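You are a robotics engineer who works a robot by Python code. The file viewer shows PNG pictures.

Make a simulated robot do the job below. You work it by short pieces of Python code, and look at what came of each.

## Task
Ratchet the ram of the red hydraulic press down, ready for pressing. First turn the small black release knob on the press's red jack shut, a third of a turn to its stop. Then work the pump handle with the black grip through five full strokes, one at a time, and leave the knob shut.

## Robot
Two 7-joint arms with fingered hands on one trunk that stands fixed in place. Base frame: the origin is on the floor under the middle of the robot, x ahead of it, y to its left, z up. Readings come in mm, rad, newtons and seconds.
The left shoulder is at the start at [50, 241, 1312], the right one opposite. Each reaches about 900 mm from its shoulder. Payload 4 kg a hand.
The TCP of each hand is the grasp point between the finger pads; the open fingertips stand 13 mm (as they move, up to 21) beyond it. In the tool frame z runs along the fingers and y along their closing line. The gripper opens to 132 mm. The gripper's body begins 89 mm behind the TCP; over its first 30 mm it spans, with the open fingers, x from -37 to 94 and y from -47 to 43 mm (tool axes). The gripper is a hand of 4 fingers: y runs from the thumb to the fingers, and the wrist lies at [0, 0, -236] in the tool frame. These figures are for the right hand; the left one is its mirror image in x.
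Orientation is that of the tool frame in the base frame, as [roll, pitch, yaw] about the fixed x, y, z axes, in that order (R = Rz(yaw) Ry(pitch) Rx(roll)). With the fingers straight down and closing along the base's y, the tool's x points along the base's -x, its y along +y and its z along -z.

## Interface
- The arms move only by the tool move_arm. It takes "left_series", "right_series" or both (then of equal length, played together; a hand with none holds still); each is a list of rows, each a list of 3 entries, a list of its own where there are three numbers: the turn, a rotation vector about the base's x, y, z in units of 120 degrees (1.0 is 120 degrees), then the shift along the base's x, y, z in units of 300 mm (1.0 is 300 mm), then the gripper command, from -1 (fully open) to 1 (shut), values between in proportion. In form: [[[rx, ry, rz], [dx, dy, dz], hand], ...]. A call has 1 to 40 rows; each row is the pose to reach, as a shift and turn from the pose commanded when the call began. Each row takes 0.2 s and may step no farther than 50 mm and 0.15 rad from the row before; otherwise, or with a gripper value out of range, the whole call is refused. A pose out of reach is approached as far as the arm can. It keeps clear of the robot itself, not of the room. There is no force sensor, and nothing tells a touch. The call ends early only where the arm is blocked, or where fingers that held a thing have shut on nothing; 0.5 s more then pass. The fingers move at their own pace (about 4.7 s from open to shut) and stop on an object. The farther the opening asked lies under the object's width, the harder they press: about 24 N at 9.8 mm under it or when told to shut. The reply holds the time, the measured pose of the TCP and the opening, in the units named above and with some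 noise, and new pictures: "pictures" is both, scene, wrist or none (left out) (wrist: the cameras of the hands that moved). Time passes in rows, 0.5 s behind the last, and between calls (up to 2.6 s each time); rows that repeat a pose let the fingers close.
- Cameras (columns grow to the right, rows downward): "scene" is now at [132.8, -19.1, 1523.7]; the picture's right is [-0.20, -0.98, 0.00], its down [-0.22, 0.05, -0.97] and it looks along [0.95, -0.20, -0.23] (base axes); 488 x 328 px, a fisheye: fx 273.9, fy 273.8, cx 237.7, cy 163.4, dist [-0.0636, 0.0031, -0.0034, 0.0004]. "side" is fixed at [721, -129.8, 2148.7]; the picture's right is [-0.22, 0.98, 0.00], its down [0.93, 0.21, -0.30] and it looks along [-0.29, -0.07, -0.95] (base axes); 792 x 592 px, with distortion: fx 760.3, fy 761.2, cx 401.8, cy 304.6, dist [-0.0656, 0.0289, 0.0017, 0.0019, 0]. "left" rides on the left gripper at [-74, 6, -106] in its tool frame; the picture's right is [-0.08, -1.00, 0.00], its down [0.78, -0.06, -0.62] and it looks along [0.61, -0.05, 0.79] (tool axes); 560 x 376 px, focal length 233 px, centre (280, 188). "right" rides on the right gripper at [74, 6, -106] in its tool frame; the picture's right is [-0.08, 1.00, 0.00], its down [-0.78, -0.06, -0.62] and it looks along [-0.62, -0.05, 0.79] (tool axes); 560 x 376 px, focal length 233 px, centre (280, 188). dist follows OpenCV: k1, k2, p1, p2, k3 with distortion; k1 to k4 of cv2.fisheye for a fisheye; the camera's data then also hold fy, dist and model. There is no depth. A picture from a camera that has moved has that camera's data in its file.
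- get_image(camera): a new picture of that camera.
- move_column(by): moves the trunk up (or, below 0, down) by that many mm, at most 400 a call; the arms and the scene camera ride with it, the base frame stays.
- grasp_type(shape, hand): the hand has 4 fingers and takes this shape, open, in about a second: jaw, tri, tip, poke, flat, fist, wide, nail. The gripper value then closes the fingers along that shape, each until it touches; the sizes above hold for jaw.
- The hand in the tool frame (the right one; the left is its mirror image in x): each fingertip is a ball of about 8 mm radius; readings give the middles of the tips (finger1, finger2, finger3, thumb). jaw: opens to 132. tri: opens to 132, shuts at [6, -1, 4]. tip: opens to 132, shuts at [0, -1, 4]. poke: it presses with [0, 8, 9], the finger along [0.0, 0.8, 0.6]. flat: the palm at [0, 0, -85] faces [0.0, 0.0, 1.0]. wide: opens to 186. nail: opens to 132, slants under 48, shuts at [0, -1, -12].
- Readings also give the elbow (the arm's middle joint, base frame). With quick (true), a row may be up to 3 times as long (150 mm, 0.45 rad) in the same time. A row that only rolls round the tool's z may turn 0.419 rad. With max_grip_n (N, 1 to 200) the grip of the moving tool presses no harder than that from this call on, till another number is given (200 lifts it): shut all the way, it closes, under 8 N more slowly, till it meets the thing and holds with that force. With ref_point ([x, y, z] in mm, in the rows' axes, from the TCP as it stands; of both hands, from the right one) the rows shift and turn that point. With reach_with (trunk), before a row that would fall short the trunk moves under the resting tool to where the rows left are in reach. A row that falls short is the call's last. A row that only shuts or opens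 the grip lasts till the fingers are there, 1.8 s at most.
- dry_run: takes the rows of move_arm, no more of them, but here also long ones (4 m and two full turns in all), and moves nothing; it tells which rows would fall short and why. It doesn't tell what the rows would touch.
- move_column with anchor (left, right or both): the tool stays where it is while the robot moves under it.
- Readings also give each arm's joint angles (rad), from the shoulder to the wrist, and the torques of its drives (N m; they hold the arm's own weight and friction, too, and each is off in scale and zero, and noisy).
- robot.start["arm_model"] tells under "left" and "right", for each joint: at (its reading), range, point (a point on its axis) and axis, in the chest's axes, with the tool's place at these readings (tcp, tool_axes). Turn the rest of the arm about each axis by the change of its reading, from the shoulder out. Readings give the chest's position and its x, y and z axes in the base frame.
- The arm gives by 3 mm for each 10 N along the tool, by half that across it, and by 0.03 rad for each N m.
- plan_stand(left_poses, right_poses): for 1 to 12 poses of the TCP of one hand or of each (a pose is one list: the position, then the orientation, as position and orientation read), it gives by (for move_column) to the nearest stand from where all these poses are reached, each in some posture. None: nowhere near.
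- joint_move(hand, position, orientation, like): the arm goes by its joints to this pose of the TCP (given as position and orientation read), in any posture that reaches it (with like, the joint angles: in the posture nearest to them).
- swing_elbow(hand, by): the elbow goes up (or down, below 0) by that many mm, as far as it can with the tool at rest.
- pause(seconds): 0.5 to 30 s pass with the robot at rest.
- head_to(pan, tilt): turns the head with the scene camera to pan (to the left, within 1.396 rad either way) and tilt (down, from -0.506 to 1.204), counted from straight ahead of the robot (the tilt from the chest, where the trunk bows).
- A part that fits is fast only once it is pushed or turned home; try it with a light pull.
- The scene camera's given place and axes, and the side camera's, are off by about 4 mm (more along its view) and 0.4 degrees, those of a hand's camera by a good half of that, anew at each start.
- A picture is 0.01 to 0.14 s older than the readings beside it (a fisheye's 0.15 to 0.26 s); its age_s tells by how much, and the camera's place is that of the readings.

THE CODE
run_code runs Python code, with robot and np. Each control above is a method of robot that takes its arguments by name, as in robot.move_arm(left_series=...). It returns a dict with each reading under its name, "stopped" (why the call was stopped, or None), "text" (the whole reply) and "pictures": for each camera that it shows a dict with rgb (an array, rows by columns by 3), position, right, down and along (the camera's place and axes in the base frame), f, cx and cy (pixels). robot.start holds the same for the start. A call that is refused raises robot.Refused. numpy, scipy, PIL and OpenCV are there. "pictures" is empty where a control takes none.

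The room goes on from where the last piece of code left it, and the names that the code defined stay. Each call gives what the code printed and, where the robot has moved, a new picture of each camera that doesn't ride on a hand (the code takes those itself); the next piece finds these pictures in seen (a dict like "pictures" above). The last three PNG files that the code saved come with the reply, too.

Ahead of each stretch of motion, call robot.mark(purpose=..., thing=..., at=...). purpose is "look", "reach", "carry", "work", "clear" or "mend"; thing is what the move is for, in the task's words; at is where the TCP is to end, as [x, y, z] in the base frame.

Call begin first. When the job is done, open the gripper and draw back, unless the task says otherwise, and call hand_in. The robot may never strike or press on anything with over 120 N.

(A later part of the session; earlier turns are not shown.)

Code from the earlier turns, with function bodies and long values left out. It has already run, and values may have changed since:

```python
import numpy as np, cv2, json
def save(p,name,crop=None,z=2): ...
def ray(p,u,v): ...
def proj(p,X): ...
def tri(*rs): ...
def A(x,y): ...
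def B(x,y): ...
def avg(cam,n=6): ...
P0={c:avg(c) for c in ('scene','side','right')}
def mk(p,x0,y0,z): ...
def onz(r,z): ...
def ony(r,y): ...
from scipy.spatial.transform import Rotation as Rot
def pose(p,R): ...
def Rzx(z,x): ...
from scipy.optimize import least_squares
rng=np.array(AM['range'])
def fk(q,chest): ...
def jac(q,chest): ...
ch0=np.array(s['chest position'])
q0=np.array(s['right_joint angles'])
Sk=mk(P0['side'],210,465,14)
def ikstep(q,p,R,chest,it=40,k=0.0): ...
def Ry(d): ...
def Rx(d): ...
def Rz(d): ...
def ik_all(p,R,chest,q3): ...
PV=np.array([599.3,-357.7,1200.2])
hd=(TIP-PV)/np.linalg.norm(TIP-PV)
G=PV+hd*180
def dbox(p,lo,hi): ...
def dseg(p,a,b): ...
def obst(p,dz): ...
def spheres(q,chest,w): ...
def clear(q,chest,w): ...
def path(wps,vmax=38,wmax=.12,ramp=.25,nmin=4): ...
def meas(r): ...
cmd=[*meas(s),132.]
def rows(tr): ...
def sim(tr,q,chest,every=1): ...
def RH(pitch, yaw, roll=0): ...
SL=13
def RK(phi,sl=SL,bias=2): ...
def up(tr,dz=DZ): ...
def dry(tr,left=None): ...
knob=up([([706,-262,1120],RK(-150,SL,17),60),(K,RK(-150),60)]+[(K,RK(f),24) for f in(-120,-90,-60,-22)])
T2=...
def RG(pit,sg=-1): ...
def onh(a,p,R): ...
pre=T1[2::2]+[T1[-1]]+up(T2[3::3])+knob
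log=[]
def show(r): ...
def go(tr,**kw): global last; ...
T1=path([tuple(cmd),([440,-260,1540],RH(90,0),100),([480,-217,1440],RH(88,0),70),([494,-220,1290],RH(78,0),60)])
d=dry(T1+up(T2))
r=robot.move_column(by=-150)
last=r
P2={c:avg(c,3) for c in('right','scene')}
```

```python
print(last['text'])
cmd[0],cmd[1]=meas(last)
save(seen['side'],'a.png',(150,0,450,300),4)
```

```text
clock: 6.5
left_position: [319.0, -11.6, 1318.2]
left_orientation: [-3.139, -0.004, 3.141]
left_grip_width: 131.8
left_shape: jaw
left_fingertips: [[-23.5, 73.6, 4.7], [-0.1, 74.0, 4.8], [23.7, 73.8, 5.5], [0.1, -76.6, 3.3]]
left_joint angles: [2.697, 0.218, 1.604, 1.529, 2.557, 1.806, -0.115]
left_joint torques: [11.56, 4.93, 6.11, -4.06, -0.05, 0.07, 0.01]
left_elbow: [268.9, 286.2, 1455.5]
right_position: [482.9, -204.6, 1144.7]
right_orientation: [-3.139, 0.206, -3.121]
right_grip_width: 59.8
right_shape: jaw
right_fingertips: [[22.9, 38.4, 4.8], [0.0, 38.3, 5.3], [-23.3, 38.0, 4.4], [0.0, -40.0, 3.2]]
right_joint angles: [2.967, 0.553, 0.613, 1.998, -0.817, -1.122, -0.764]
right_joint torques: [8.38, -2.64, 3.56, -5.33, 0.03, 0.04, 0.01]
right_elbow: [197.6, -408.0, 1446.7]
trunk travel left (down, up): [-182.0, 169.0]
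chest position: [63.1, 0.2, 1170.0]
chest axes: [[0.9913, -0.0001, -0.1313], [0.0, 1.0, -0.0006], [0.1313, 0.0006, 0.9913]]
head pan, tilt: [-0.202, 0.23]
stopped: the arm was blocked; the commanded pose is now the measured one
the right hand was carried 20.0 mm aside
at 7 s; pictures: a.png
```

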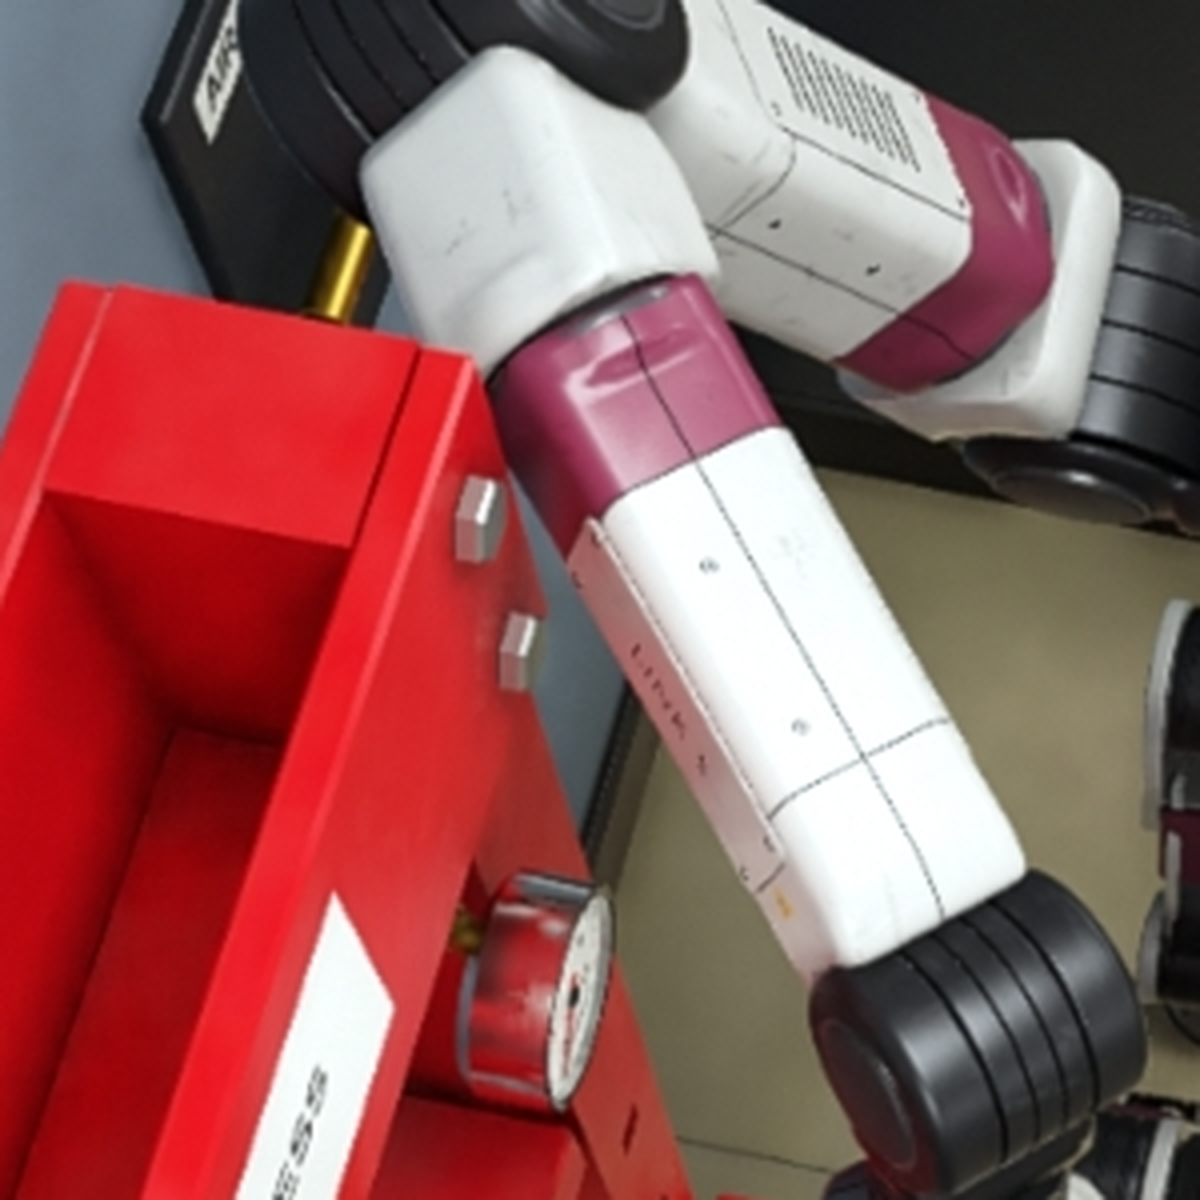

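```python
_fk=fk
def chest_of(r): return np.r_[r['chest position'],Rot.from_matrix(np.array(r['chest axes']).T).as_rotvec()]
def fk(q,chest):
    p,R,pts,axs=_fk(q,np.zeros(3));c=np.array(chest[:3]);Cm=Rot.from_rotvec(chest[3:]).as_matrix() if len(chest)>3 else np.eye(3)
    return Cm@p+c,Cm@R,pts@Cm.T+c,axs@Cm.T
ch=chest_of(last);q=np.array(last['right_joint angles'])
print(fk(q,ch)[0],fk(q,ch)[2],clear(q,ch,60))
def manifold(q,ch,w=60,step=.08,n=14):
    p,R,_,_=fk(q,ch);out=[]
    for sg in(-1,1):
        qq=q.copy();L=[]
        for i in range(n):
            q3=qq[2]+sg*step
            def f(x):
                pp,RR,_,_=fk(np.insert(x,2,q3),ch);return np.r_[(p-pp)/300,Rot.from_matrix(R@RR.T).as_rotvec()]
            qq=np.insert(least_squares(f,np.delete(qq,2)).x,2,q3);L.append(qq)
        out+=L[::-1]+[q] if sg<0 else L
    for qq in out: print(qq.round(2),fk(qq,ch)[2][3].round(),'LIM' if((qq>rng[:,1]+1e-3)|(qq<rng[:,0]-1e-3)).any() else '',clear(qq,ch,w))
manifold(q,ch,step=.15,n=5)
T2a=path([tuple(cmd),([585,-205,1108],RH(42,-22,3),60)])
qa=sim(T2a,q,ch);print(dry(T2a))
manifold(qa,ch,step=.15,n=5)
d=np.abs(seen['side']['rgb'].astype(int)-P0['side']['rgb'].astype(int)).max(2);save(np.clip(d*3,0,255).astype(np.uint8),'a.png',None,1.3)
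```

```text
[ 481.919 -204.544 1144.472] [[  82.925 -170.002 1167.477]
 [  82.924 -241.002 1167.52 ]
 [ 109.304 -294.995 1251.098]
 [ 197.489 -406.184 1447.312]
 [ 285.151 -347.272 1440.031]
 [ 432.997 -204.424 1375.653]
 [ 444.393 -204.522 1321.846]] [(-2, 'top', 'fore'), (10, 'upright', 'fore')]
[ 3.18 -0.34 -0.14  2.    0.46 -0.92 -1.92] [ 144. -131. 1488.] LIM [(28, 'left', 'fore'), (61, 'handle', 'palm')]
[ 3.19 -0.13  0.01  2.    0.17 -0.85 -1.65] [ 142. -194. 1504.] LIM [(58, 'left', 'fore'), (61, 'handle', 'palm')]
[ 3.17  0.07  0.16  2.   -0.16 -0.85 -1.35] [ 148. -261. 1505.] LIM [(61, 'handle', 'palm'), (73, 'top', 'fore')]
[ 3.12  0.26  0.31  2.   -0.44 -0.92 -1.09] [ 161. -321. 1493.] LIM [(44, 'top', 'fore'), (56, 'upright', 'fore')]
[ 3.05  0.42  0.46  2.   -0.66 -1.01 -0.9 ] [ 179. -370. 1472.] LIM [(19, 'top', 'fore'), (30, 'upright', 'fore')]
[ 2.97  0.55  0.61  2.   -0.82 -1.12 -0.76] [ 197. -406. 1447.]  [(-2, 'top', 'fore'), (10, 'upright', 'fore')]
[ 2.87  0.65  0.76  2.   -0.93 -1.23 -0.67] [ 216. -433. 1421.]  [(-18, 'top', 'fore'), (-6, 'upright', 'fore')]
[ 2.76  0.73  0.91  2.   -1.02 -1.33 -0.6 ] [ 233. -451. 1396.]  [(-30, 'top', 'fore'), (-17, 'upright', 'fore')]
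[ 2.65  0.78  1.06  2.   -1.09 -1.42 -0.54] [ 249. -464. 1371.]  [(-36, 'top', 'fore'), (-27, 'upright', 'fore')]
[ 2.53  0.82  1.21  2.   -1.15 -1.51 -0.5 ] [ 264. -472. 1348.]  [(-37, 'top', 'fore'), (-36, 'upright', 'fore')]
[ 2.41  0.84  1.36  2.   -1.2  -1.59 -0.47] [ 278. -478. 1325.]  [(-45, 'upright', 'fore'), (-27, 'top', 'fore')]
0 [ 486. -205. 1143.] [ 2.97  0.55  0.61  2.   -0.83 -1.1  -0.74] el [ 198. -405. 1448.] e0.0 [(-1, 'top', 'fore'), (11, 'upright', 'fore')]
1 [ 496. -205. 1140.] [ 2.97  0.54  0.6   2.03 -0.91 -1.05 -0.65] el [ 198. -402. 1449.] e0.0 [(3, 'top', 'fore'), (14, 'upright', 'fore')]
2 [ 511. -205. 1135.] [ 2.97  0.51  0.59  2.06 -1.02 -0.98 -0.5 ] el [ 200. -394. 1453.] e0.0 [(11, 'top', 'fore'), (19, 'upright', 'fore')]
3 [ 526. -205. 1129.] [ 2.97  0.47  0.57  2.1  -1.14 -0.91 -0.32] el [ 202. -381. 1459.] e0.0 [(18, 'top', 'fore'), (27, 'upright', 'fore')]
4 [ 542. -205. 1124.] [ 2.96  0.4   0.53  2.12 -1.27 -0.83 -0.13] el [ 206. -361. 1466.] e0.0 [(28, 'top', 'fore'), (38, 'upright', 'fore')]
5 [ 557. -205. 1118.] [ 2.96  0.31  0.49  2.14 -1.41 -0.76  0.08] el [ 210. -332. 1475.] e0.0 [(40, 'handle', 'palm'), (44, 'top', 'fore')]
6 [ 572. -205. 1113.] [ 2.95  0.21  0.45  2.15 -1.55 -0.72  0.32] el [ 217. -301. 1479.] e0.0 [(40, 'handle', 'palm'), (48, 'left', 'fore')]
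7 [ 582. -205. 1109.] [ 2.93  0.15  0.43  2.15 -1.65 -0.72  0.49] el [ 224. -281. 1479.] e0.0 [(40, 'handle', 'palm'), (43, 'left', 'fore')]
8 [ 585. -205. 1108.] [ 2.92  0.14  0.43  2.15 -1.68 -0.73  0.54] el [ 228. -275. 1478.] e0.0 [(40, 'left', 'fore'), (41, 'handle', 'palm')]
every row is in reach
[ 2.98 -0.96 -0.32  2.15 -1.55  0.48  0.95] [ 170.   34. 1356.] LIM [(-36, 'left', 'fore'), (41, 'handle', 'palm')]
[ 3.04 -0.8  -0.17  2.15 -1.64  0.3   0.97] [ 168.    1. 1397.] LIM [(-45, 'left', 'fore'), (41, 'handle', 'palm')]
[ 3.07 -0.59 -0.02  2.15 -2.1   0.08  1.32] [ 171.  -52. 1441.] LIM [(-37, 'left', 'fore'), (41, 'handle', 'palm')]
[ 3.05 -0.34  0.13  2.15 -1.41 -0.2   0.51] [ 183. -124. 1476.] LIM [(-11, 'left', 'fore'), (41, 'handle', 'palm')]
[ 3.   -0.09  0.28  2.15 -1.59 -0.48  0.57] [ 203. -203. 1488.] LIM [(21, 'left', 'fore'), (41, 'handle', 'palm')]
[ 2.92  0.14  0.43  2.15 -1.68 -0.73  0.54] [ 228. -275. 1478.]  [(40, 'left', 'fore'), (41, 'handle', 'palm')]
[ 2.82  0.31  0.58  2.15 -1.75 -0.95  0.5 ] [ 252. -331. 1454.]  [(28, 'top', 'fore'), (33, 'upright', 'upper')]
[ 2.71  0.45  0.73  2.15 -1.82 -1.13  0.45] [ 273. -372. 1423.]  [(-6, 'top', 'fore'), (1, 'upright', 'fore')]
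[ 2.58  0.55  0.88  2.15 -1.87 -1.28  0.41] [ 291. -401. 1390.]  [(-28, 'top', 'fore'), (-22, 'upright', 'fore')]
[ 2.46  0.63  1.03  2.15 -1.93 -1.41  0.36] [ 307. -421. 1357.]  [(-40, 'upright', 'fore'), (-24, 'top', 'upper')]
[ 2.33  0.68  1.18  2.15 -1.98 -1.52  0.31] [ 320. -435. 1325.]  [(-45, 'upright', 'fore'), (-25, 'gauge', 'fore')]
at 7 s; pictures: scene, side, a.png
```

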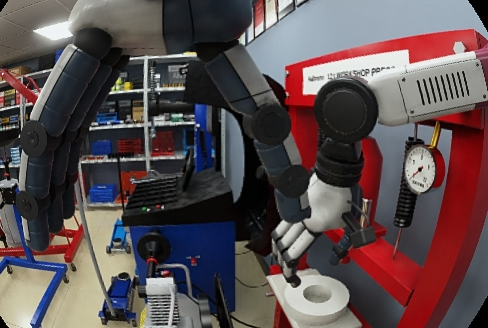

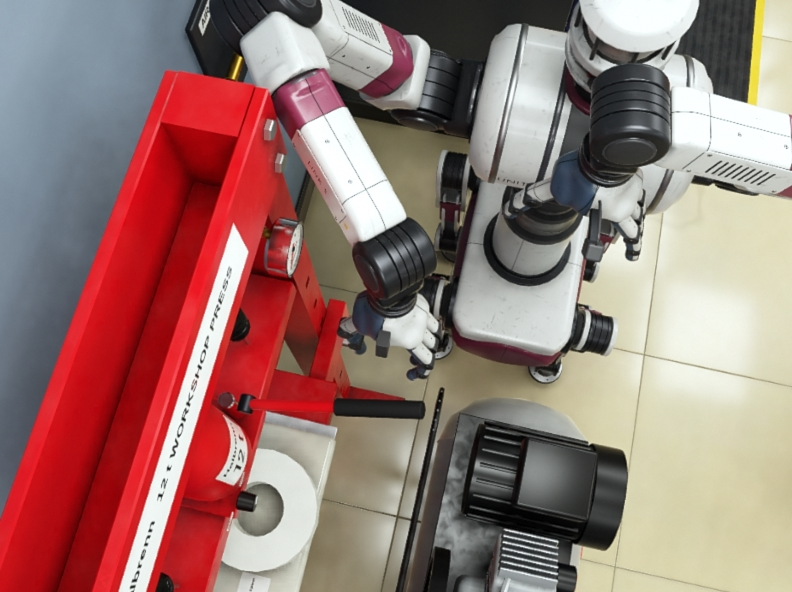

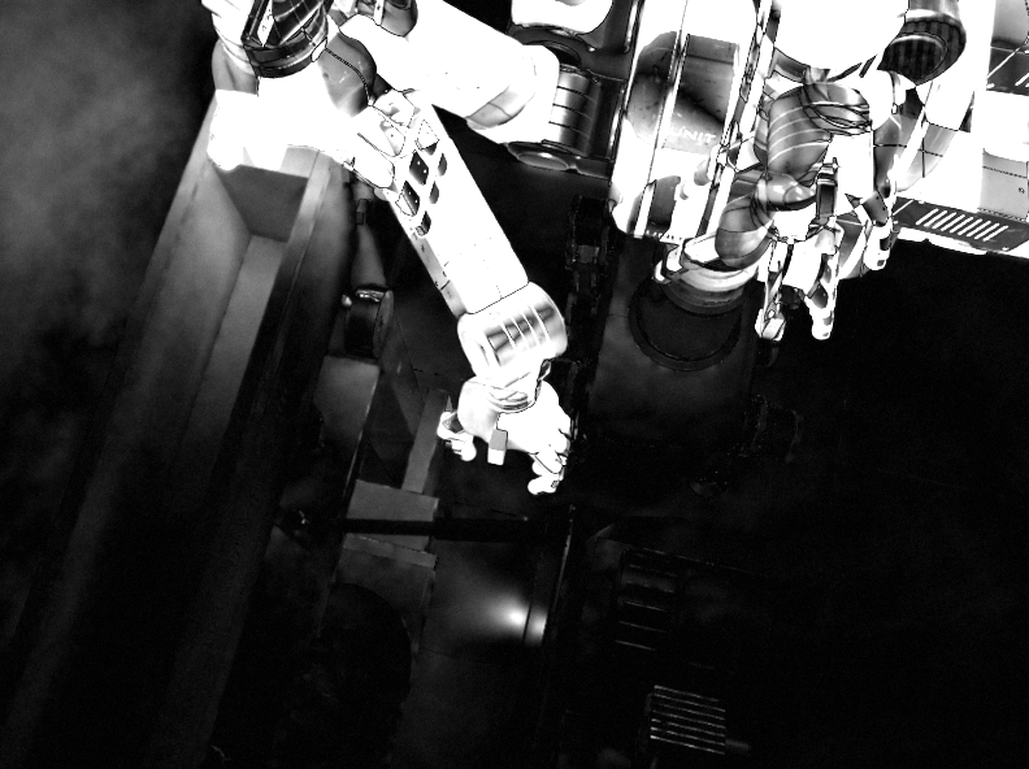

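```python
def swivel(q,ch):
    pts=fk(q,ch)[2];a=pts[5]-pts[1];a/=np.linalg.norm(a);u=np.array([0,0,1.])-a*a[2];u/=np.linalg.norm(u);n=np.cross(u,a);e=pts[3]-pts[1]
    return np.degrees(np.arctan2(e@n,e@u))
def iksw(q,p,R,ch,sw=None,mode='sw'):
    e0=fk(q,ch)[2][3]
    def f(x):
        pp,RR,pts,_=fk(x,ch)
        ex={'sw':lambda:[(swivel(x,ch)-sw)*5e-4],'el':lambda:(pts[3]-e0)*3e-5,'j4':lambda:(x-q)[:4]*.01,'j7':lambda:(x-q)*.01}[mode]()
        return np.r_[(p-pp)/300,Rot.from_matrix(R@RR.T).as_rotvec(),ex]
    r=least_squares(f,np.clip(q,rng[:,0]+1e-4,rng[:,1]-1e-4),bounds=(rng[:,0],rng[:,1]),max_nfev=60);return r.x,np.abs(r.fun[:6]).max()*300
def sim2(tr,q,ch,mode,sw=None,every=2):
    if sw is None: sw=swivel(q,ch)
    for i,(p,R,w) in enumerate(tr):
        q,e=iksw(q,np.array(p,float),R,ch,sw,mode)
        if i%every==every-1 or i==len(tr)-1: print(mode,i,np.round(p),q.round(2),'el',fk(q,ch)[2][3].round(),'sw%.0f e%.0f'%(swivel(q,ch),e),clear(q,ch,w))
    return q
print('actual',log[0][2]['right_joint angles'],swivel(q0,ch0),swivel(np.array(log[0][2]['right_joint angles']),ch0),swivel(q,ch))
for m in('sw','el','j4','j7'): sim2(T1,q0,ch0,m,every=99)
T2a=path([tuple(cmd),([505,-185,1115],RH(66,-6,0),60),([565,-190,1085],RH(40,-22,3),60)])
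for m in('sw','el','j4','j7'): qa=sim2(T2a,q,ch,m,every=3)
T2b=path([T2a[-1],([655,-220,1100],RH(13,-43,15),60),([706,-262,1120],RK(-150,10,12),60)])
for sw in(-20,-10): sim2(T2b,qa,ch,'sw',sw,every=3)
```

```text
actual [2.934, -0.204, -0.11, 1.848, 0.293, -0.908, -1.777] 13.594297864710125 14.4189619787618 -42.6047759317951
sw 12 [ 494. -220. 1290.] [ 2.93 -0.19 -0.1   1.85  0.28 -0.9  -1.76] el [ 151. -178. 1636.] sw14 e0 [(39, 'handle', 'fing'), (45, 'gauge', 'thumb')]
el 12 [ 494. -220. 1290.] [ 2.94 -0.02  0.05  1.85 -0.01 -0.88 -1.52] el [ 151. -234. 1642.] sw0 e0 [(39, 'handle', 'fing'), (45, 'gauge', 'thumb')]
j4 12 [ 494. -220. 1290.] [ 2.89 -0.38 -0.27  1.85  0.56 -0.99 -2.  ] el [ 158. -120. 1617.] sw28 e0 [(28, 'left', 'fore'), (39, 'handle', 'fing')]
j7 12 [ 494. -220. 1290.] [ 2.9  -0.36 -0.25  1.85  0.53 -0.97 -1.97] el [ 157. -127. 1620.] sw26 e0 [(31, 'left', 'fore'), (39, 'handle', 'fing')]
sw 2 [ 503. -186. 1117.] [ 2.9   0.55  0.68  2.13 -1.13 -0.98 -0.36] el [ 214. -404. 1441.] sw-43 e0 [(9, 'top', 'fore'), (16, 'upright', 'fore')]
sw 5 [ 540. -182. 1093.] [ 2.75  0.5   0.76  2.24 -1.68 -1.06  0.3 ] el [ 258. -386. 1426.] sw-43 e0 [(3, 'top', 'fore'), (9, 'upright', 'fore')]
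sw 8 [ 565. -190. 1085.] [ 2.63  0.44  0.79  2.24 -1.92 -1.23  0.6 ] el [ 292. -367. 1411.] sw-43 e0 [(-13, 'top', 'fore'), (-11, 'upright', 'upper')]
el 2 [ 503. -186. 1117.] [ 2.92  0.53  0.65  2.13 -1.11 -0.95 -0.37] el [ 210. -398. 1447.] sw-41 e0 [(13, 'top', 'fore'), (20, 'upright', 'fore')]
el 5 [ 540. -182. 1093.] [ 2.8   0.44  0.69  2.24 -1.65 -0.98  0.31] el [ 248. -370. 1441.] sw-38 e0 [(15, 'top', 'fore'), (22, 'upright', 'fore')]
el 8 [ 565. -190. 1085.] [ 2.71  0.36  0.7   2.24 -1.89 -1.12  0.64] el [ 279. -344. 1432.] sw-36 e0 [(2, 'top', 'upper'), (3, 'upright', 'upper')]
j4 2 [ 503. -186. 1117.] [ 2.94  0.51  0.63  2.13 -1.09 -0.93 -0.39] el [ 207. -393. 1451.] sw-39 e0 [(16, 'top', 'fore'), (23, 'upright', 'fore')]
j4 5 [ 540. -182. 1093.] [ 2.84  0.4   0.65  2.24 -1.63 -0.92  0.32] el [ 241. -358. 1450.] sw-34 e0 [(24, 'top', 'fore'), (32, 'upright', 'fore')]
j4 8 [ 565. -190. 1085.] [ 2.74  0.32  0.66  2.24 -1.87 -1.07  0.66] el [ 271. -331. 1441.] sw-32 e0 [(11, 'top', 'upper'), (14, 'upright', 'upper')]
j7 2 [ 503. -186. 1117.] [ 2.97  0.48  0.59  2.13 -1.05 -0.89 -0.42] el [ 201. -383. 1458.] sw-36 e0 [(22, 'top', 'fore'), (30, 'upright', 'fore')]
j7 5 [ 540. -182. 1093.] [ 2.95  0.24  0.5   2.24 -1.55 -0.72  0.32] el [ 215. -308. 1479.] sw-22 e0 [(31, 'left', 'fore'), (63, 'top', 'fore')]
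j7 8 [ 565. -190. 1085.] [ 2.87  0.12  0.49  2.24 -1.82 -0.83  0.74] el [ 241. -269. 1472.] sw-17 e0 [(22, 'left', 'fore'), (65, 'top', 'upper')]
sw 2 [ 581. -195. 1087.] [ 2.79  0.14  0.53  2.21 -1.92 -0.98  0.89] el [ 265. -272. 1459.] sw-20 e0 [(27, 'left', 'fore'), (46, 'top', 'upper')]
sw 5 [ 625. -209. 1094.] [ 2.62  0.04  0.54  2.06 -2.   -1.27  1.16] el [ 313. -240. 1424.] sw-20 e0 [(34, 'left', 'fore'), (51, 'top', 'upper')]
sw 8 [ 664. -224. 1102.] [ 2.45 -0.04  0.52  1.79 -1.95 -1.49  1.15] el [ 353. -212. 1380.] sw-20 e0 [(49, 'left', 'fore'), (67, 'gauge', 'upper')]
sw 11 [ 687. -239. 1109.] [ 2.31 -0.1   0.49  1.52 -1.88 -1.65  0.84] el [ 378. -193. 1339.] sw-20 e0 [(48, 'left', 'upper'), (49, 'handle', 'fore')]
sw 14 [ 700. -254. 1116.] [ 2.16 -0.14  0.46  1.25 -1.89 -1.8   0.4 ] el [ 399. -180. 1291.] sw-20 e0 [(44, 'handle', 'fore'), (46, 'left', 'upper')]
sw 17 [ 706. -261. 1120.] [ 2.06 -0.16  0.43  1.1  -1.95 -1.89  0.14] el [ 408. -175. 1261.] sw-20 e0 [(51, 'handle', 'fore'), (56, 'left', 'upper')]
sw 18 [ 706. -262. 1120.] [ 2.06 -0.16  0.43  1.09 -1.96 -1.89  0.12] el [ 409. -175. 1259.] sw-20 e0 [(51, 'handle', 'fore'), (57, 'left', 'upper')]
sw 2 [ 581. -195. 1087.] [ 2.86  0.    0.44  2.21 -1.89 -0.83  0.96] el [ 245. -229. 1471.] sw-10 e0 [(15, 'left', 'fore'), (75, 'handle', 'palm')]
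sw 5 [ 625. -209. 1094.] [ 2.68 -0.08  0.44  2.06 -1.94 -1.13  1.23] el [ 295. -199. 1436.] sw-10 e0 [(12, 'left', 'fore'), (72, 'handle', 'palm')]
sw 8 [ 664. -224. 1102.] [ 2.51 -0.16  0.41  1.79 -1.85 -1.36  1.19] el [ 337. -175. 1391.] sw-10 e0 [(21, 'left', 'fore'), (77, 'handle', 'fore')]
sw 11 [ 687. -239. 1109.] [ 2.36 -0.2   0.37  1.52 -1.76 -1.52  0.87] el [ 365. -161. 1348.] sw-10 e0 [(16, 'left', 'upper'), (56, 'handle', 'fore')]
sw 14 [ 700. -254. 1116.] [ 2.19 -0.23  0.32  1.25 -1.75 -1.7   0.43] el [ 389. -153. 1299.] sw-10 e0 [(23, 'left', 'upper'), (49, 'handle', 'fore')]
sw 17 [ 706. -261. 1120.] [ 2.09 -0.24  0.28  1.1  -1.8  -1.79  0.17] el [ 400. -152. 1267.] sw-10 e0 [(37, 'left', 'upper'), (54, 'handle', 'fore')]
sw 18 [ 706. -262. 1120.] [ 2.09 -0.24  0.28  1.09 -1.8  -1.8   0.15] el [ 401. -152. 1265.] sw-10 e0 [(38, 'left', 'upper'), (55, 'handle', 'fore')]
at 7 s; pictures: none, as the robot has not moved
```

```python
T2a=path([tuple(cmd),([500,-185,1118],RH(67,-6,0),60),([535,-180,1085],RH(48,-15,2),60)])
qa=sim2(T2a,q,ch,'sw',every=1)
for sw in(-25,-20,-16): sim2(T2a[-1:],qa,ch,'sw',sw)
print(dry(T2a))
```

```text
sw 0 [ 485. -201. 1141.] [ 2.96  0.55  0.62  2.02 -0.85 -1.1  -0.71] el [ 199. -406. 1447.] sw-43 e0 [(0, 'top', 'fore'), (12, 'upright', 'fore')]
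sw 1 [ 492. -192. 1129.] [ 2.94  0.55  0.65  2.08 -0.98 -1.03 -0.53] el [ 205. -405. 1445.] sw-43 e0 [(7, 'top', 'fore'), (15, 'upright', 'fore')]
sw 2 [ 501. -184. 1116.] [ 2.9   0.55  0.69  2.15 -1.16 -0.98 -0.3 ] el [ 215. -403. 1441.] sw-43 e0 [(11, 'top', 'fore'), (18, 'upright', 'fore')]
sw 3 [ 511. -180. 1105.] [ 2.86  0.54  0.72  2.2  -1.36 -0.97 -0.06] el [ 227. -399. 1437.] sw-43 e0 [(11, 'top', 'fore'), (19, 'upright', 'fore')]
sw 4 [ 522. -179. 1095.] [ 2.8   0.52  0.75  2.25 -1.56 -1.    0.17] el [ 242. -394. 1432.] sw-43 e0 [(11, 'top', 'fore'), (17, 'upright', 'fore')]
sw 5 [ 532. -180. 1088.] [ 2.75  0.5   0.76  2.28 -1.71 -1.05  0.34] el [ 257. -387. 1426.] sw-43 e0 [(5, 'top', 'fore'), (11, 'upright', 'fore')]
sw 6 [ 535. -180. 1085.] [ 2.73  0.49  0.77  2.29 -1.76 -1.07  0.4 ] el [ 263. -385. 1424.] sw-43 e0 [(3, 'top', 'fore'), (9, 'upright', 'fore')]
sw 0 [ 535. -180. 1085.] [ 2.91  0.28  0.55  2.29 -1.69 -0.79  0.46] el [ 226. -320. 1471.] sw-25 e0 [(29, 'left', 'fore'), (53, 'top', 'fore')]
sw 0 [ 535. -180. 1085.] [ 2.95  0.21  0.5   2.29 -1.67 -0.71  0.47] el [ 216. -299. 1480.] sw-20 e0 [(26, 'left', 'fore'), (70, 'top', 'fore')]
sw 0 [ 535. -180. 1085.] [ 2.97  0.18  0.47  2.29 -1.66 -0.67  0.48] el [ 211. -288. 1484.] sw-17 e0 [(24, 'left', 'fore'), (78, 'top', 'fore')]
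every row is in reach
at 7 s; pictures: scene, side
```

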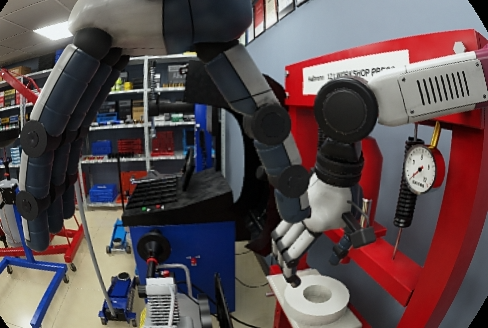

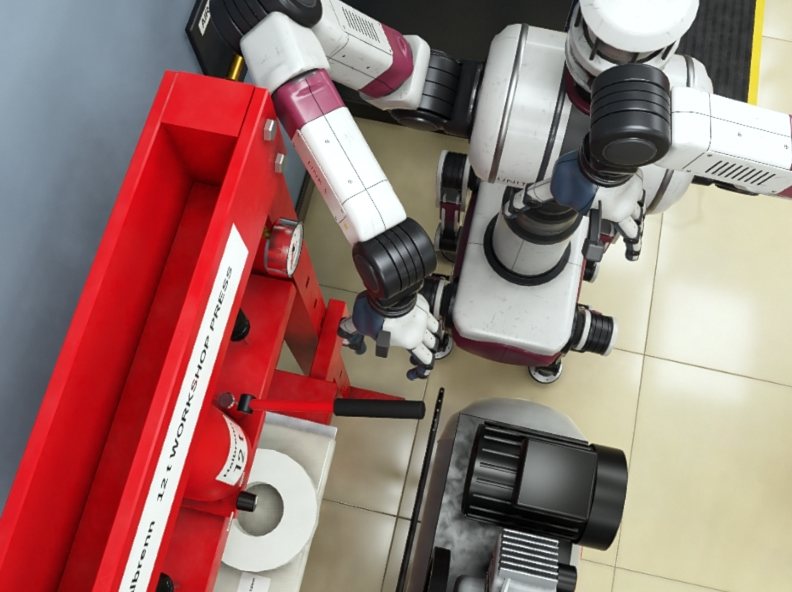

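```python
T2a=path([tuple(cmd),([498,-182,1120],RH(68,-6,0),60),([527,-173,1091],RH(52,-15,2),60)])
qa=sim2(T2a,q,ch,'sw',every=2);sim2(T2a[-1:],qa,ch,'sw',-22)
robot.mark(purpose='mend',thing='forearm clear of the press frame',at=[527,-173,1091])
r=go(T2a);q=np.array(r['right_joint angles']);ch=chest_of(r);print(swivel(q,ch),clear(q,ch,60))
if not r['stopped']:
    qt,_=iksw(q,cmd[0],cmd[1],ch,-23);by=fk(qt,ch)[2][3][2]-fk(q,ch)[2][3][2];print('by',by,qt)
    if by>10:
        r=robot.swing_elbow(hand='right',by=float(by));last=r;show(r);q=np.array(r['right_joint angles']);ch=chest_of(r);print(swivel(q,ch),clear(q,ch,60));print(r['text'][-300:])
P3={'right':avg('right',3)};save(P3['right'],'a.png',None,2.5)
```

```text
sw 1 [ 491. -191. 1131.] [ 2.94  0.55  0.66  2.07 -0.96 -1.04 -0.55] el [ 206. -405. 1445.] sw-43 e0 [(8, 'top', 'fore'), (15, 'upright', 'fore')]
sw 3 [ 507. -176. 1109.] [ 2.86  0.53  0.73  2.18 -1.29 -0.99 -0.12] el [ 227. -398. 1439.] sw-43 e0 [(11, 'top', 'fore'), (20, 'upright', 'fore')]
sw 5 [ 524. -173. 1093.] [ 2.77  0.5   0.78  2.25 -1.59 -1.04  0.25] el [ 252. -386. 1430.] sw-43 e0 [(8, 'top', 'fore'), (14, 'upright', 'fore')]
sw 6 [ 527. -173. 1091.] [ 2.75  0.49  0.79  2.25 -1.63 -1.06  0.31] el [ 257. -384. 1428.] sw-43 e0 [(6, 'top', 'fore'), (13, 'upright', 'fore')]
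sw 0 [ 527. -173. 1091.] [ 2.96  0.24  0.53  2.25 -1.5  -0.73  0.31] el [ 212. -309. 1480.] sw-22 e0 [(22, 'left', 'fore'), (67, 'top', 'fore')]
t 8.4 stop None p [ 528.1 -173.5 1089.8] err [ 1.1 -0.5 -1.2] rot [ 0.3  0.  -0.1] w 59.8
 q [2.889, 0.347, 0.621, 2.26, -1.562, -0.853, 0.325] tau [10.86, -0.62, 3.27, -4.4, -0.45, -0.09, -0.04] el [231.6, -340.7, 1461.4] chest [63.8, -0.6, 1170.3]
 tips [[22.9, 38.4, 4.8], [0.0, 38.3, 5.3], [-23.3, 38.0, 4.4], [0.0, -40.0, 3.2]]
-30.069052484401155 [(28, 'left', 'fore'), (40, 'top', 'fore')]
by 14.847263868330629 [ 2.95   0.255  0.547  2.254 -1.504 -0.744  0.311]
t 9.3 stop None p [ 525.6 -173.5 1089.4] err [-1.4 -0.5 -1.6] rot [ 0.2  0.2 -0. ] w 59.8
 q [2.943, 0.271, 0.552, 2.26, -1.518, -0.754, 0.318] tau [11.13, -0.25, 3.1, -4.97, -0.33, -0.25, -0.03] el [220.5, -316.4, 1477.4] chest [64.2, -1.0, 1170.2]
 tips [[22.9, 38.4, 4.8], [0.0, 38.3, 5.3], [-23.3, 38.0, 4.4], [0.0, -40.0, 3.2]]
-24.0664711521985 [(26, 'left', 'fore'), (58, 'top', 'fore')]
ht_joint torques: [11.13, -0.25, 3.1, -4.97, -0.33, -0.25, -0.03]
right_elbow: [220.5, -316.4, 1477.4]
trunk travel left (down, up): [-182.0, 169.0]
chest position: [64.2, -1.0, 1170.2]
chest axes: [[0.9913, 0.0, -0.1317], [0.0, 1.0, 0.0004], [0.1317, -0.0004, 0.9913]]
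head pan, tilt: [-0.202, 0.23]
at 9 s; pictures: scene, side, a.png
```

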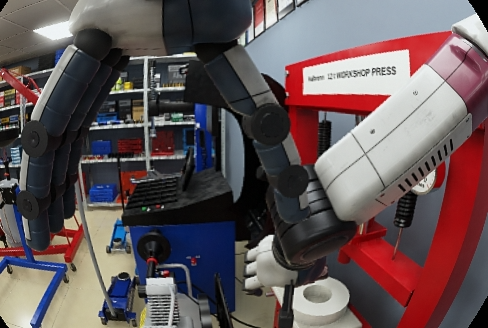

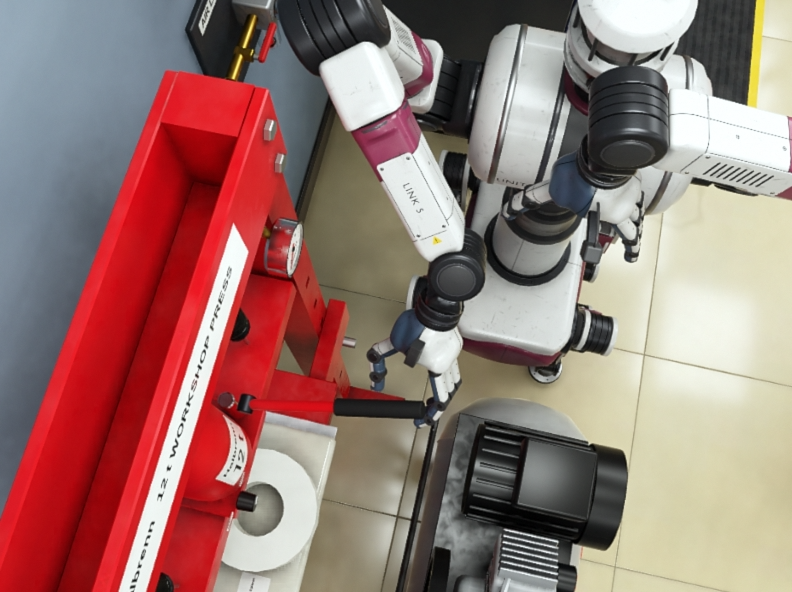

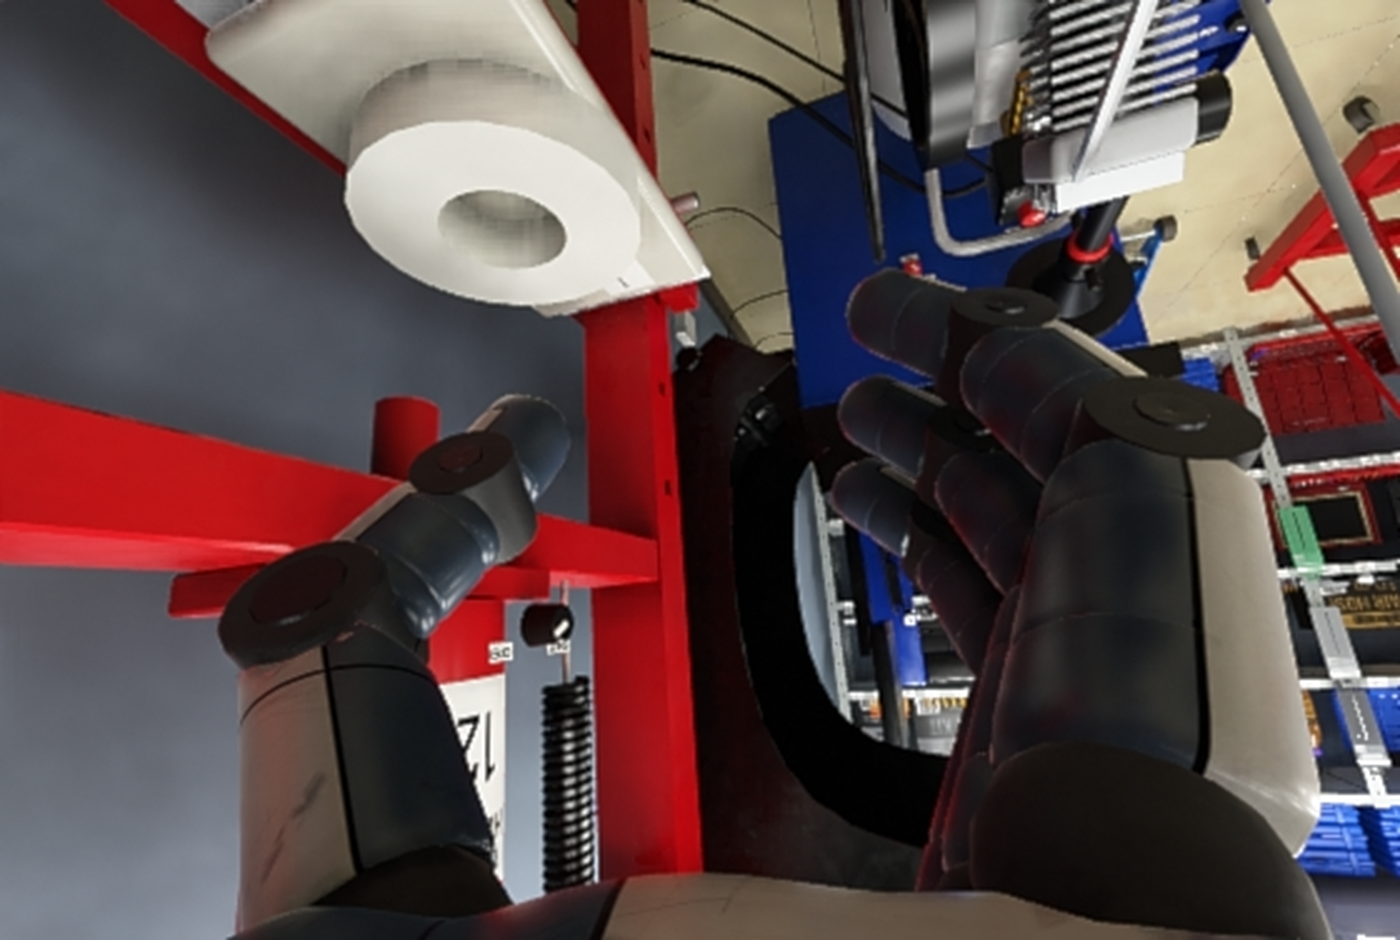

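```python
P3={'right':avg('right',8)}
save(P3['right'],'a.png',(180,215,250,275),16)
save(P2['right'],'b.png',(160,255,230,315),16)
T2b=path([tuple(cmd),([600,-205,1088],RH(27,-29,7),60),([665,-230,1102],RH(9,-46,17),60),([703,-265,1119],RK(-150,10,12),60)],wmax=.135,ramp=.2)
for m in('sw','j7'): qb=sim2(T2b,q,ch,m,every=2)
print(dry(T2b))
```

```text
sw 1 [ 536. -177. 1090.] [ 2.91  0.26  0.56  2.26 -1.62 -0.8   0.43] el [ 226. -314. 1473.] sw-24 e0 [(23, 'left', 'fore'), (57, 'top', 'fore')]
sw 3 [ 565. -190. 1087.] [ 2.82  0.21  0.58  2.25 -1.86 -0.97  0.73] el [ 257. -299. 1460.] sw-24 e0 [(29, 'left', 'fore'), (36, 'top', 'upper')]
sw 5 [ 602. -206. 1088.] [ 2.67  0.14  0.58  2.17 -2.02 -1.21  1.01] el [ 300. -274. 1434.] sw-24 e0 [(23, 'top', 'upper'), (35, 'upright', 'upper')]
sw 7 [ 639. -220. 1095.] [ 2.52  0.06  0.57  2.   -2.06 -1.44  1.18] el [ 339. -247. 1399.] sw-24 e0 [(41, 'top', 'upper'), (47, 'gauge', 'upper')]
sw 9 [ 669. -232. 1103.] [ 2.39 -0.    0.55  1.77 -2.02 -1.59  1.19] el [ 366. -226. 1365.] sw-24 e0 [(47, 'gauge', 'upper'), (62, 'top', 'upper')]
sw 11 [ 688. -243. 1110.] [ 2.29 -0.04  0.54  1.56 -1.97 -1.68  1.01] el [ 383. -211. 1336.] sw-24 e0 [(48, 'handle', 'fore'), (60, 'gauge', 'upper')]
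sw 13 [ 698. -252. 1114.] [ 2.21 -0.08  0.52  1.37 -1.95 -1.77  0.7 ] el [ 395. -200. 1309.] sw-24 e0 [(39, 'handle', 'fore'), (58, 'left', 'upper')]
sw 15 [ 702. -260. 1117.] [ 2.12 -0.11  0.5   1.21 -1.97 -1.87  0.35] el [ 406. -191. 1279.] sw-24 e0 [(44, 'handle', 'fore'), (56, 'jack', 'thumb')]
sw 17 [ 703. -264. 1119.] [ 2.06 -0.12  0.49  1.13 -2.01 -1.92  0.15] el [ 411. -188. 1260.] sw-24 e0 [(49, 'handle', 'fore'), (56, 'jack', 'thumb')]
sw 18 [ 703. -265. 1119.] [ 2.05 -0.12  0.49  1.12 -2.02 -1.93  0.12] el [ 412. -187. 1258.] sw-24 e0 [(50, 'handle', 'fore'), (56, 'jack', 'thumb')]
j7 1 [ 536. -177. 1090.] [ 2.93  0.23  0.54  2.26 -1.6  -0.76  0.43] el [ 221. -304. 1477.] sw-22 e0 [(22, 'left', 'fore'), (65, 'top', 'fore')]
j7 3 [ 565. -190. 1087.] [ 2.87  0.13  0.51  2.25 -1.84 -0.87  0.77] el [ 244. -273. 1471.] sw-18 e0 [(22, 'left', 'fore'), (60, 'top', 'upper')]
j7 5 [ 602. -206. 1088.] [ 2.74  0.01  0.48  2.17 -1.98 -1.07  1.08] el [ 281. -232. 1450.] sw-14 e0 [(20, 'left', 'fore'), (69, 'top', 'upper')]
j7 7 [ 639. -220. 1095.] [ 2.61 -0.11  0.43  2.   -1.96 -1.25  1.27] el [ 315. -193. 1418.] sw-10 e0 [(19, 'left', 'fore'), (77, 'handle', 'palm')]
j7 9 [ 669. -232. 1103.] [ 2.48 -0.19  0.38  1.77 -1.86 -1.38  1.27] el [ 342. -168. 1383.] sw-8 e0 [(15, 'left', 'upper'), (74, 'plate', 'thumb')]
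j7 11 [ 688. -243. 1110.] [ 2.38 -0.23  0.33  1.56 -1.76 -1.47  1.07] el [ 361. -154. 1353.] sw-7 e0 [(8, 'left', 'upper'), (59, 'handle', 'fore')]
j7 13 [ 698. -252. 1114.] [ 2.29 -0.26  0.28  1.37 -1.69 -1.56  0.76] el [ 375. -145. 1324.] sw-5 e0 [(8, 'left', 'upper'), (52, 'handle', 'fore')]
j7 15 [ 702. -260. 1117.] [ 2.19 -0.29  0.21  1.21 -1.66 -1.66  0.41] el [ 387. -137. 1293.] sw-3 e0 [(13, 'left', 'upper'), (53, 'handle', 'fore')]
j7 17 [ 703. -264. 1119.] [ 2.12 -0.31  0.16  1.13 -1.67 -1.71  0.21] el [ 393. -133. 1273.] sw-1 e0 [(22, 'left', 'upper'), (56, 'jack', 'thumb')]
j7 18 [ 703. -265. 1119.] [ 2.12 -0.31  0.16  1.12 -1.67 -1.72  0.18] el [ 394. -133. 1271.] sw-1 e0 [(23, 'left', 'upper'), (56, 'jack', 'thumb')]
every row is in reach
at 9 s; pictures: scene, side, a.png, b.png
```

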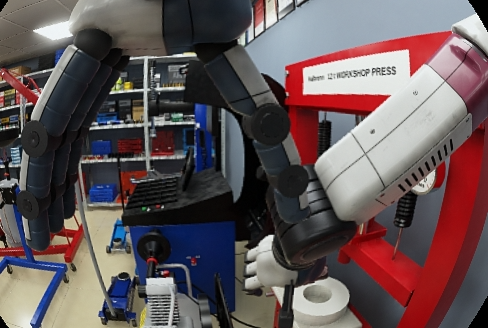

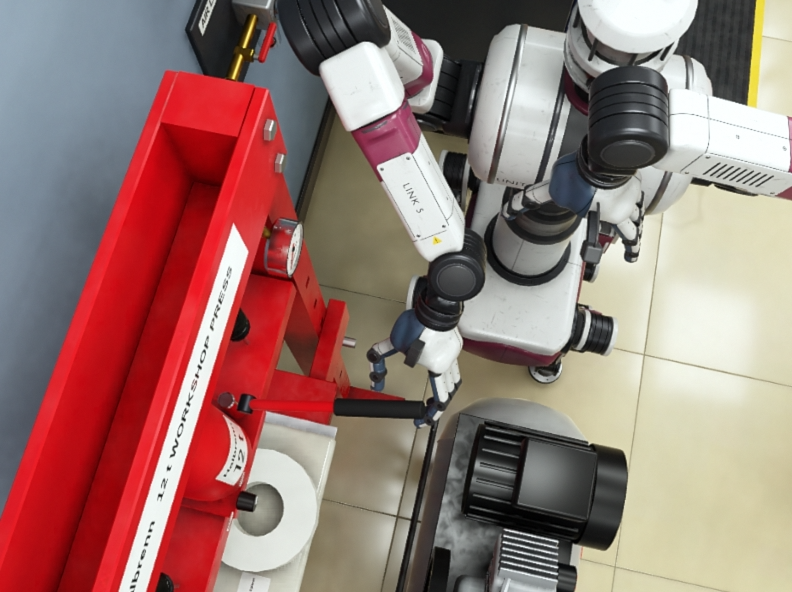

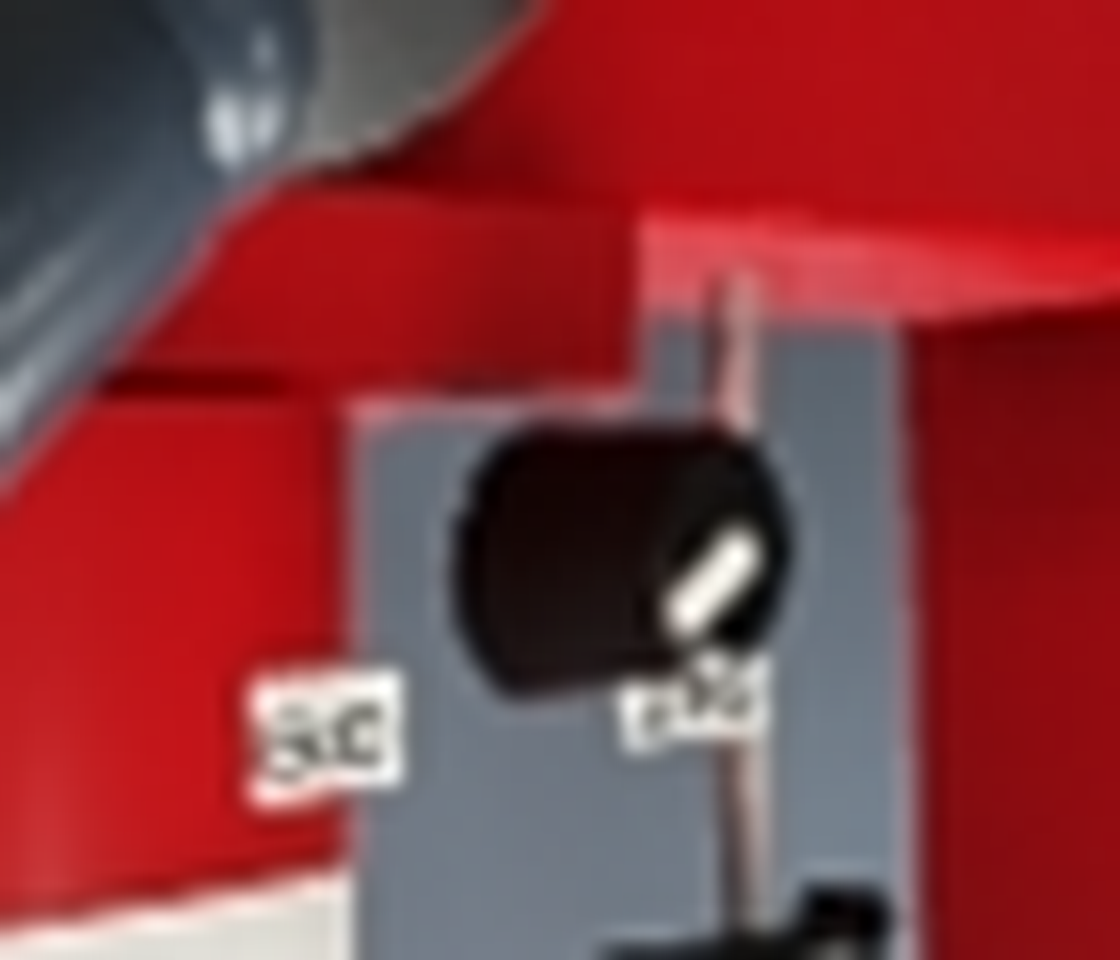

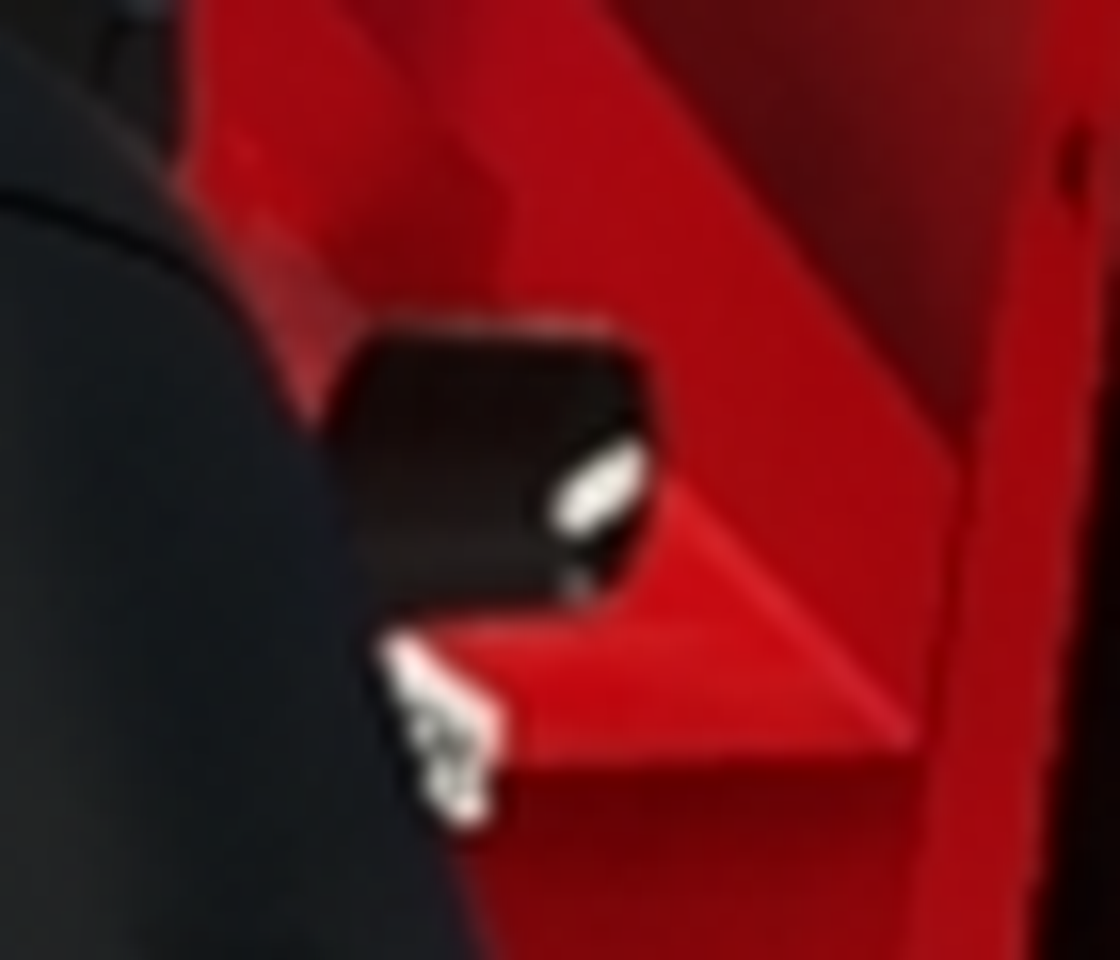

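```python
H3=mk(P3['right'],180,215,16);H2=mk(P2['right'],160,255,16)
print('face',tri(H3(722,552),H2(607,470),Sk(630,543)))
print('pointer',tri(H3(713,582),H2(600,488),Sk(652,492)))
print('base',tri(H3(527,563),Sk(410,490)))
print('plate far corner',tri(H3(640,395),Sk(372,752)),ony(H3(640,215),-347))
print('label',tri(H3(327,737),Sk(448,195)))
robot.mark(purpose='reach',thing='release knob',at=[716,-326,1125])
T2b=path([tuple(cmd),([600,-205,1088],RH(27,-29,7),60),([665,-236,1102],RH(9,-48,17),56),([705,-278,1120],RK(-150,9,9),50)],wmax=.135,ramp=.2)
d=dry(T2b);print(d)
if d.startswith('every'):
    r=go(T2b);q=np.array(r['right_joint angles']);ch=chest_of(r);print(swivel(q,ch),clear(q,ch,50))
    P4={'right':avg('right',6)};save(P4['right'],'a.png',None,2.5)
```

```text
face (array([ 713.749, -331.17 , 1124.499]), [1.326853087742371, 1.0760605326473014, 1.2981158685204015])
pointer (array([ 709.069, -329.554, 1127.332]), [1.220162235602192, 1.2511624423139331, 0.9449198883357047])
base (array([ 713.69 , -352.486, 1123.234]), [0.871607033089416, 0.8716070330894896])
plate far corner (array([ 736.954, -354.057, 1107.289]), [2.384671266939489, 2.3846712669397068]) [ 722.563 -347.    1091.353]
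label (array([ 687.034, -353.552, 1136.732]), [0.8983753340649248, 0.8983753340647342])
every row is in reach
Traceback (most recent call last):
  File "code19", line 12, in <module>
    r=go(T2b);q=np.array(r['right_joint angles']);ch=chest_of(r);print(swivel(q,ch),clear(q,ch,50))
  File "code11", line 9, in go
    r=robot.move_arm(right_series=rows(tr),**kw)
Refused: row 7 steps farther than a row can; nothing moved
at 9 s; pictures: scene, side
```

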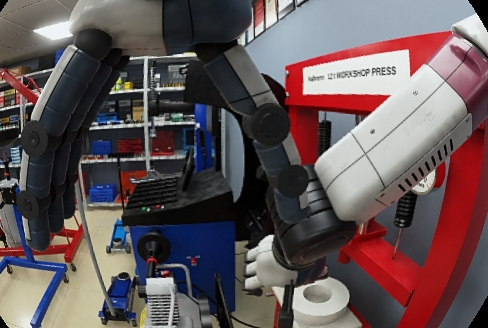

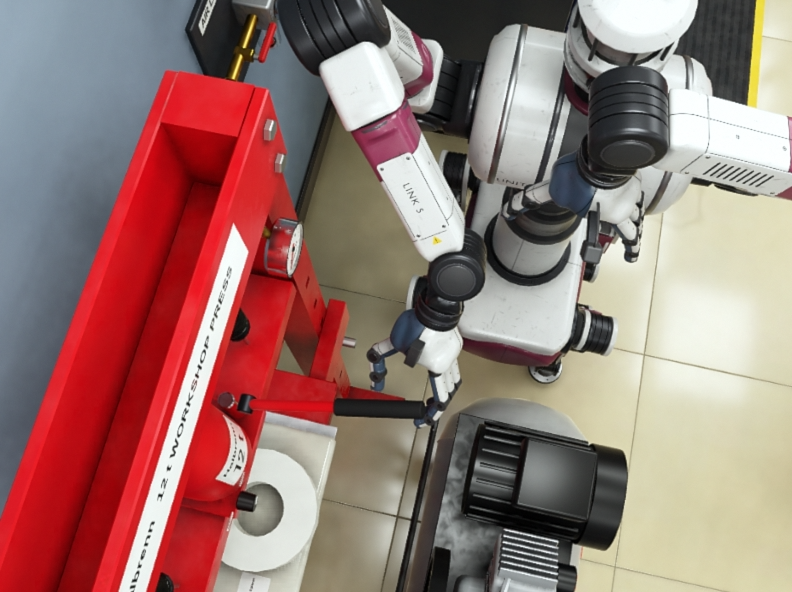

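```python
def steps(tr):
    a=[tuple(cmd)]+list(tr);rv=[np.zeros(3)]+[np.array(x[0])*np.radians(120) for x in rows(tr)]
    return max(np.linalg.norm(np.array(a[i+1][0])-a[i][0]) for i in range(len(tr))),max(np.linalg.norm(rv[i+1]-rv[i]) for i in range(len(tr))),len(tr)
def fit(wps,**kw):
    v=kw.pop('vmax',38);w=kw.pop('wmax',.135)
    while True:
        tr=path(wps,vmax=v,wmax=w,**kw);a,b,n=steps(tr)
        if a<48 and b<.147: return tr
        v*=.96;w*=.96
robot.mark(purpose='reach',thing='release knob',at=[714,-336,1124])
T2b=fit([tuple(cmd),([600,-205,1088],RH(27,-29,7),60),([665,-240,1102],RH(9,-48,17),56),([704,-288,1120],RK(-150,9,8),50)],ramp=.2)
d=dry(T2b);print(d,steps(T2b))
if d.startswith('every'):
    r=go(T2b);q=np.array(r['right_joint angles']);ch=chest_of(r);print(swivel(q,ch),clear(q,ch,50))
    P4={'right':avg('right',6)};save(P4['right'],'a.png',None,2.5)
```

```text
every row is in reach (np.float64(16.46711354886826), np.float64(0.14145882107820582), 24)
t 14.3 stop None p [ 704.1 -288.7 1119.7] err [ 0.1 -0.7 -0.3] rot [ 0.1 -0.2 -0.2] w 51.1
 q [2.07, -0.236, 0.206, 1.03, -1.714, -1.784, 0.131] tau [20.54, 0.93, -0.23, -5.25, -0.87, -0.74, 0.0] el [407.1, -154.6, 1259.3] chest [63.9, -0.6, 1170.2]
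 tips [[23.2, 33.6, 4.7], [0.3, 33.9, 4.8], [-22.4, 33.4, 5.0], [0.5, -33.9, 3.1]]
-6.315074807622194 [(36, 'jack', 'thumb'), (38, 'plate', 'fing')]
at 14 s; pictures: scene, side, a.png
```

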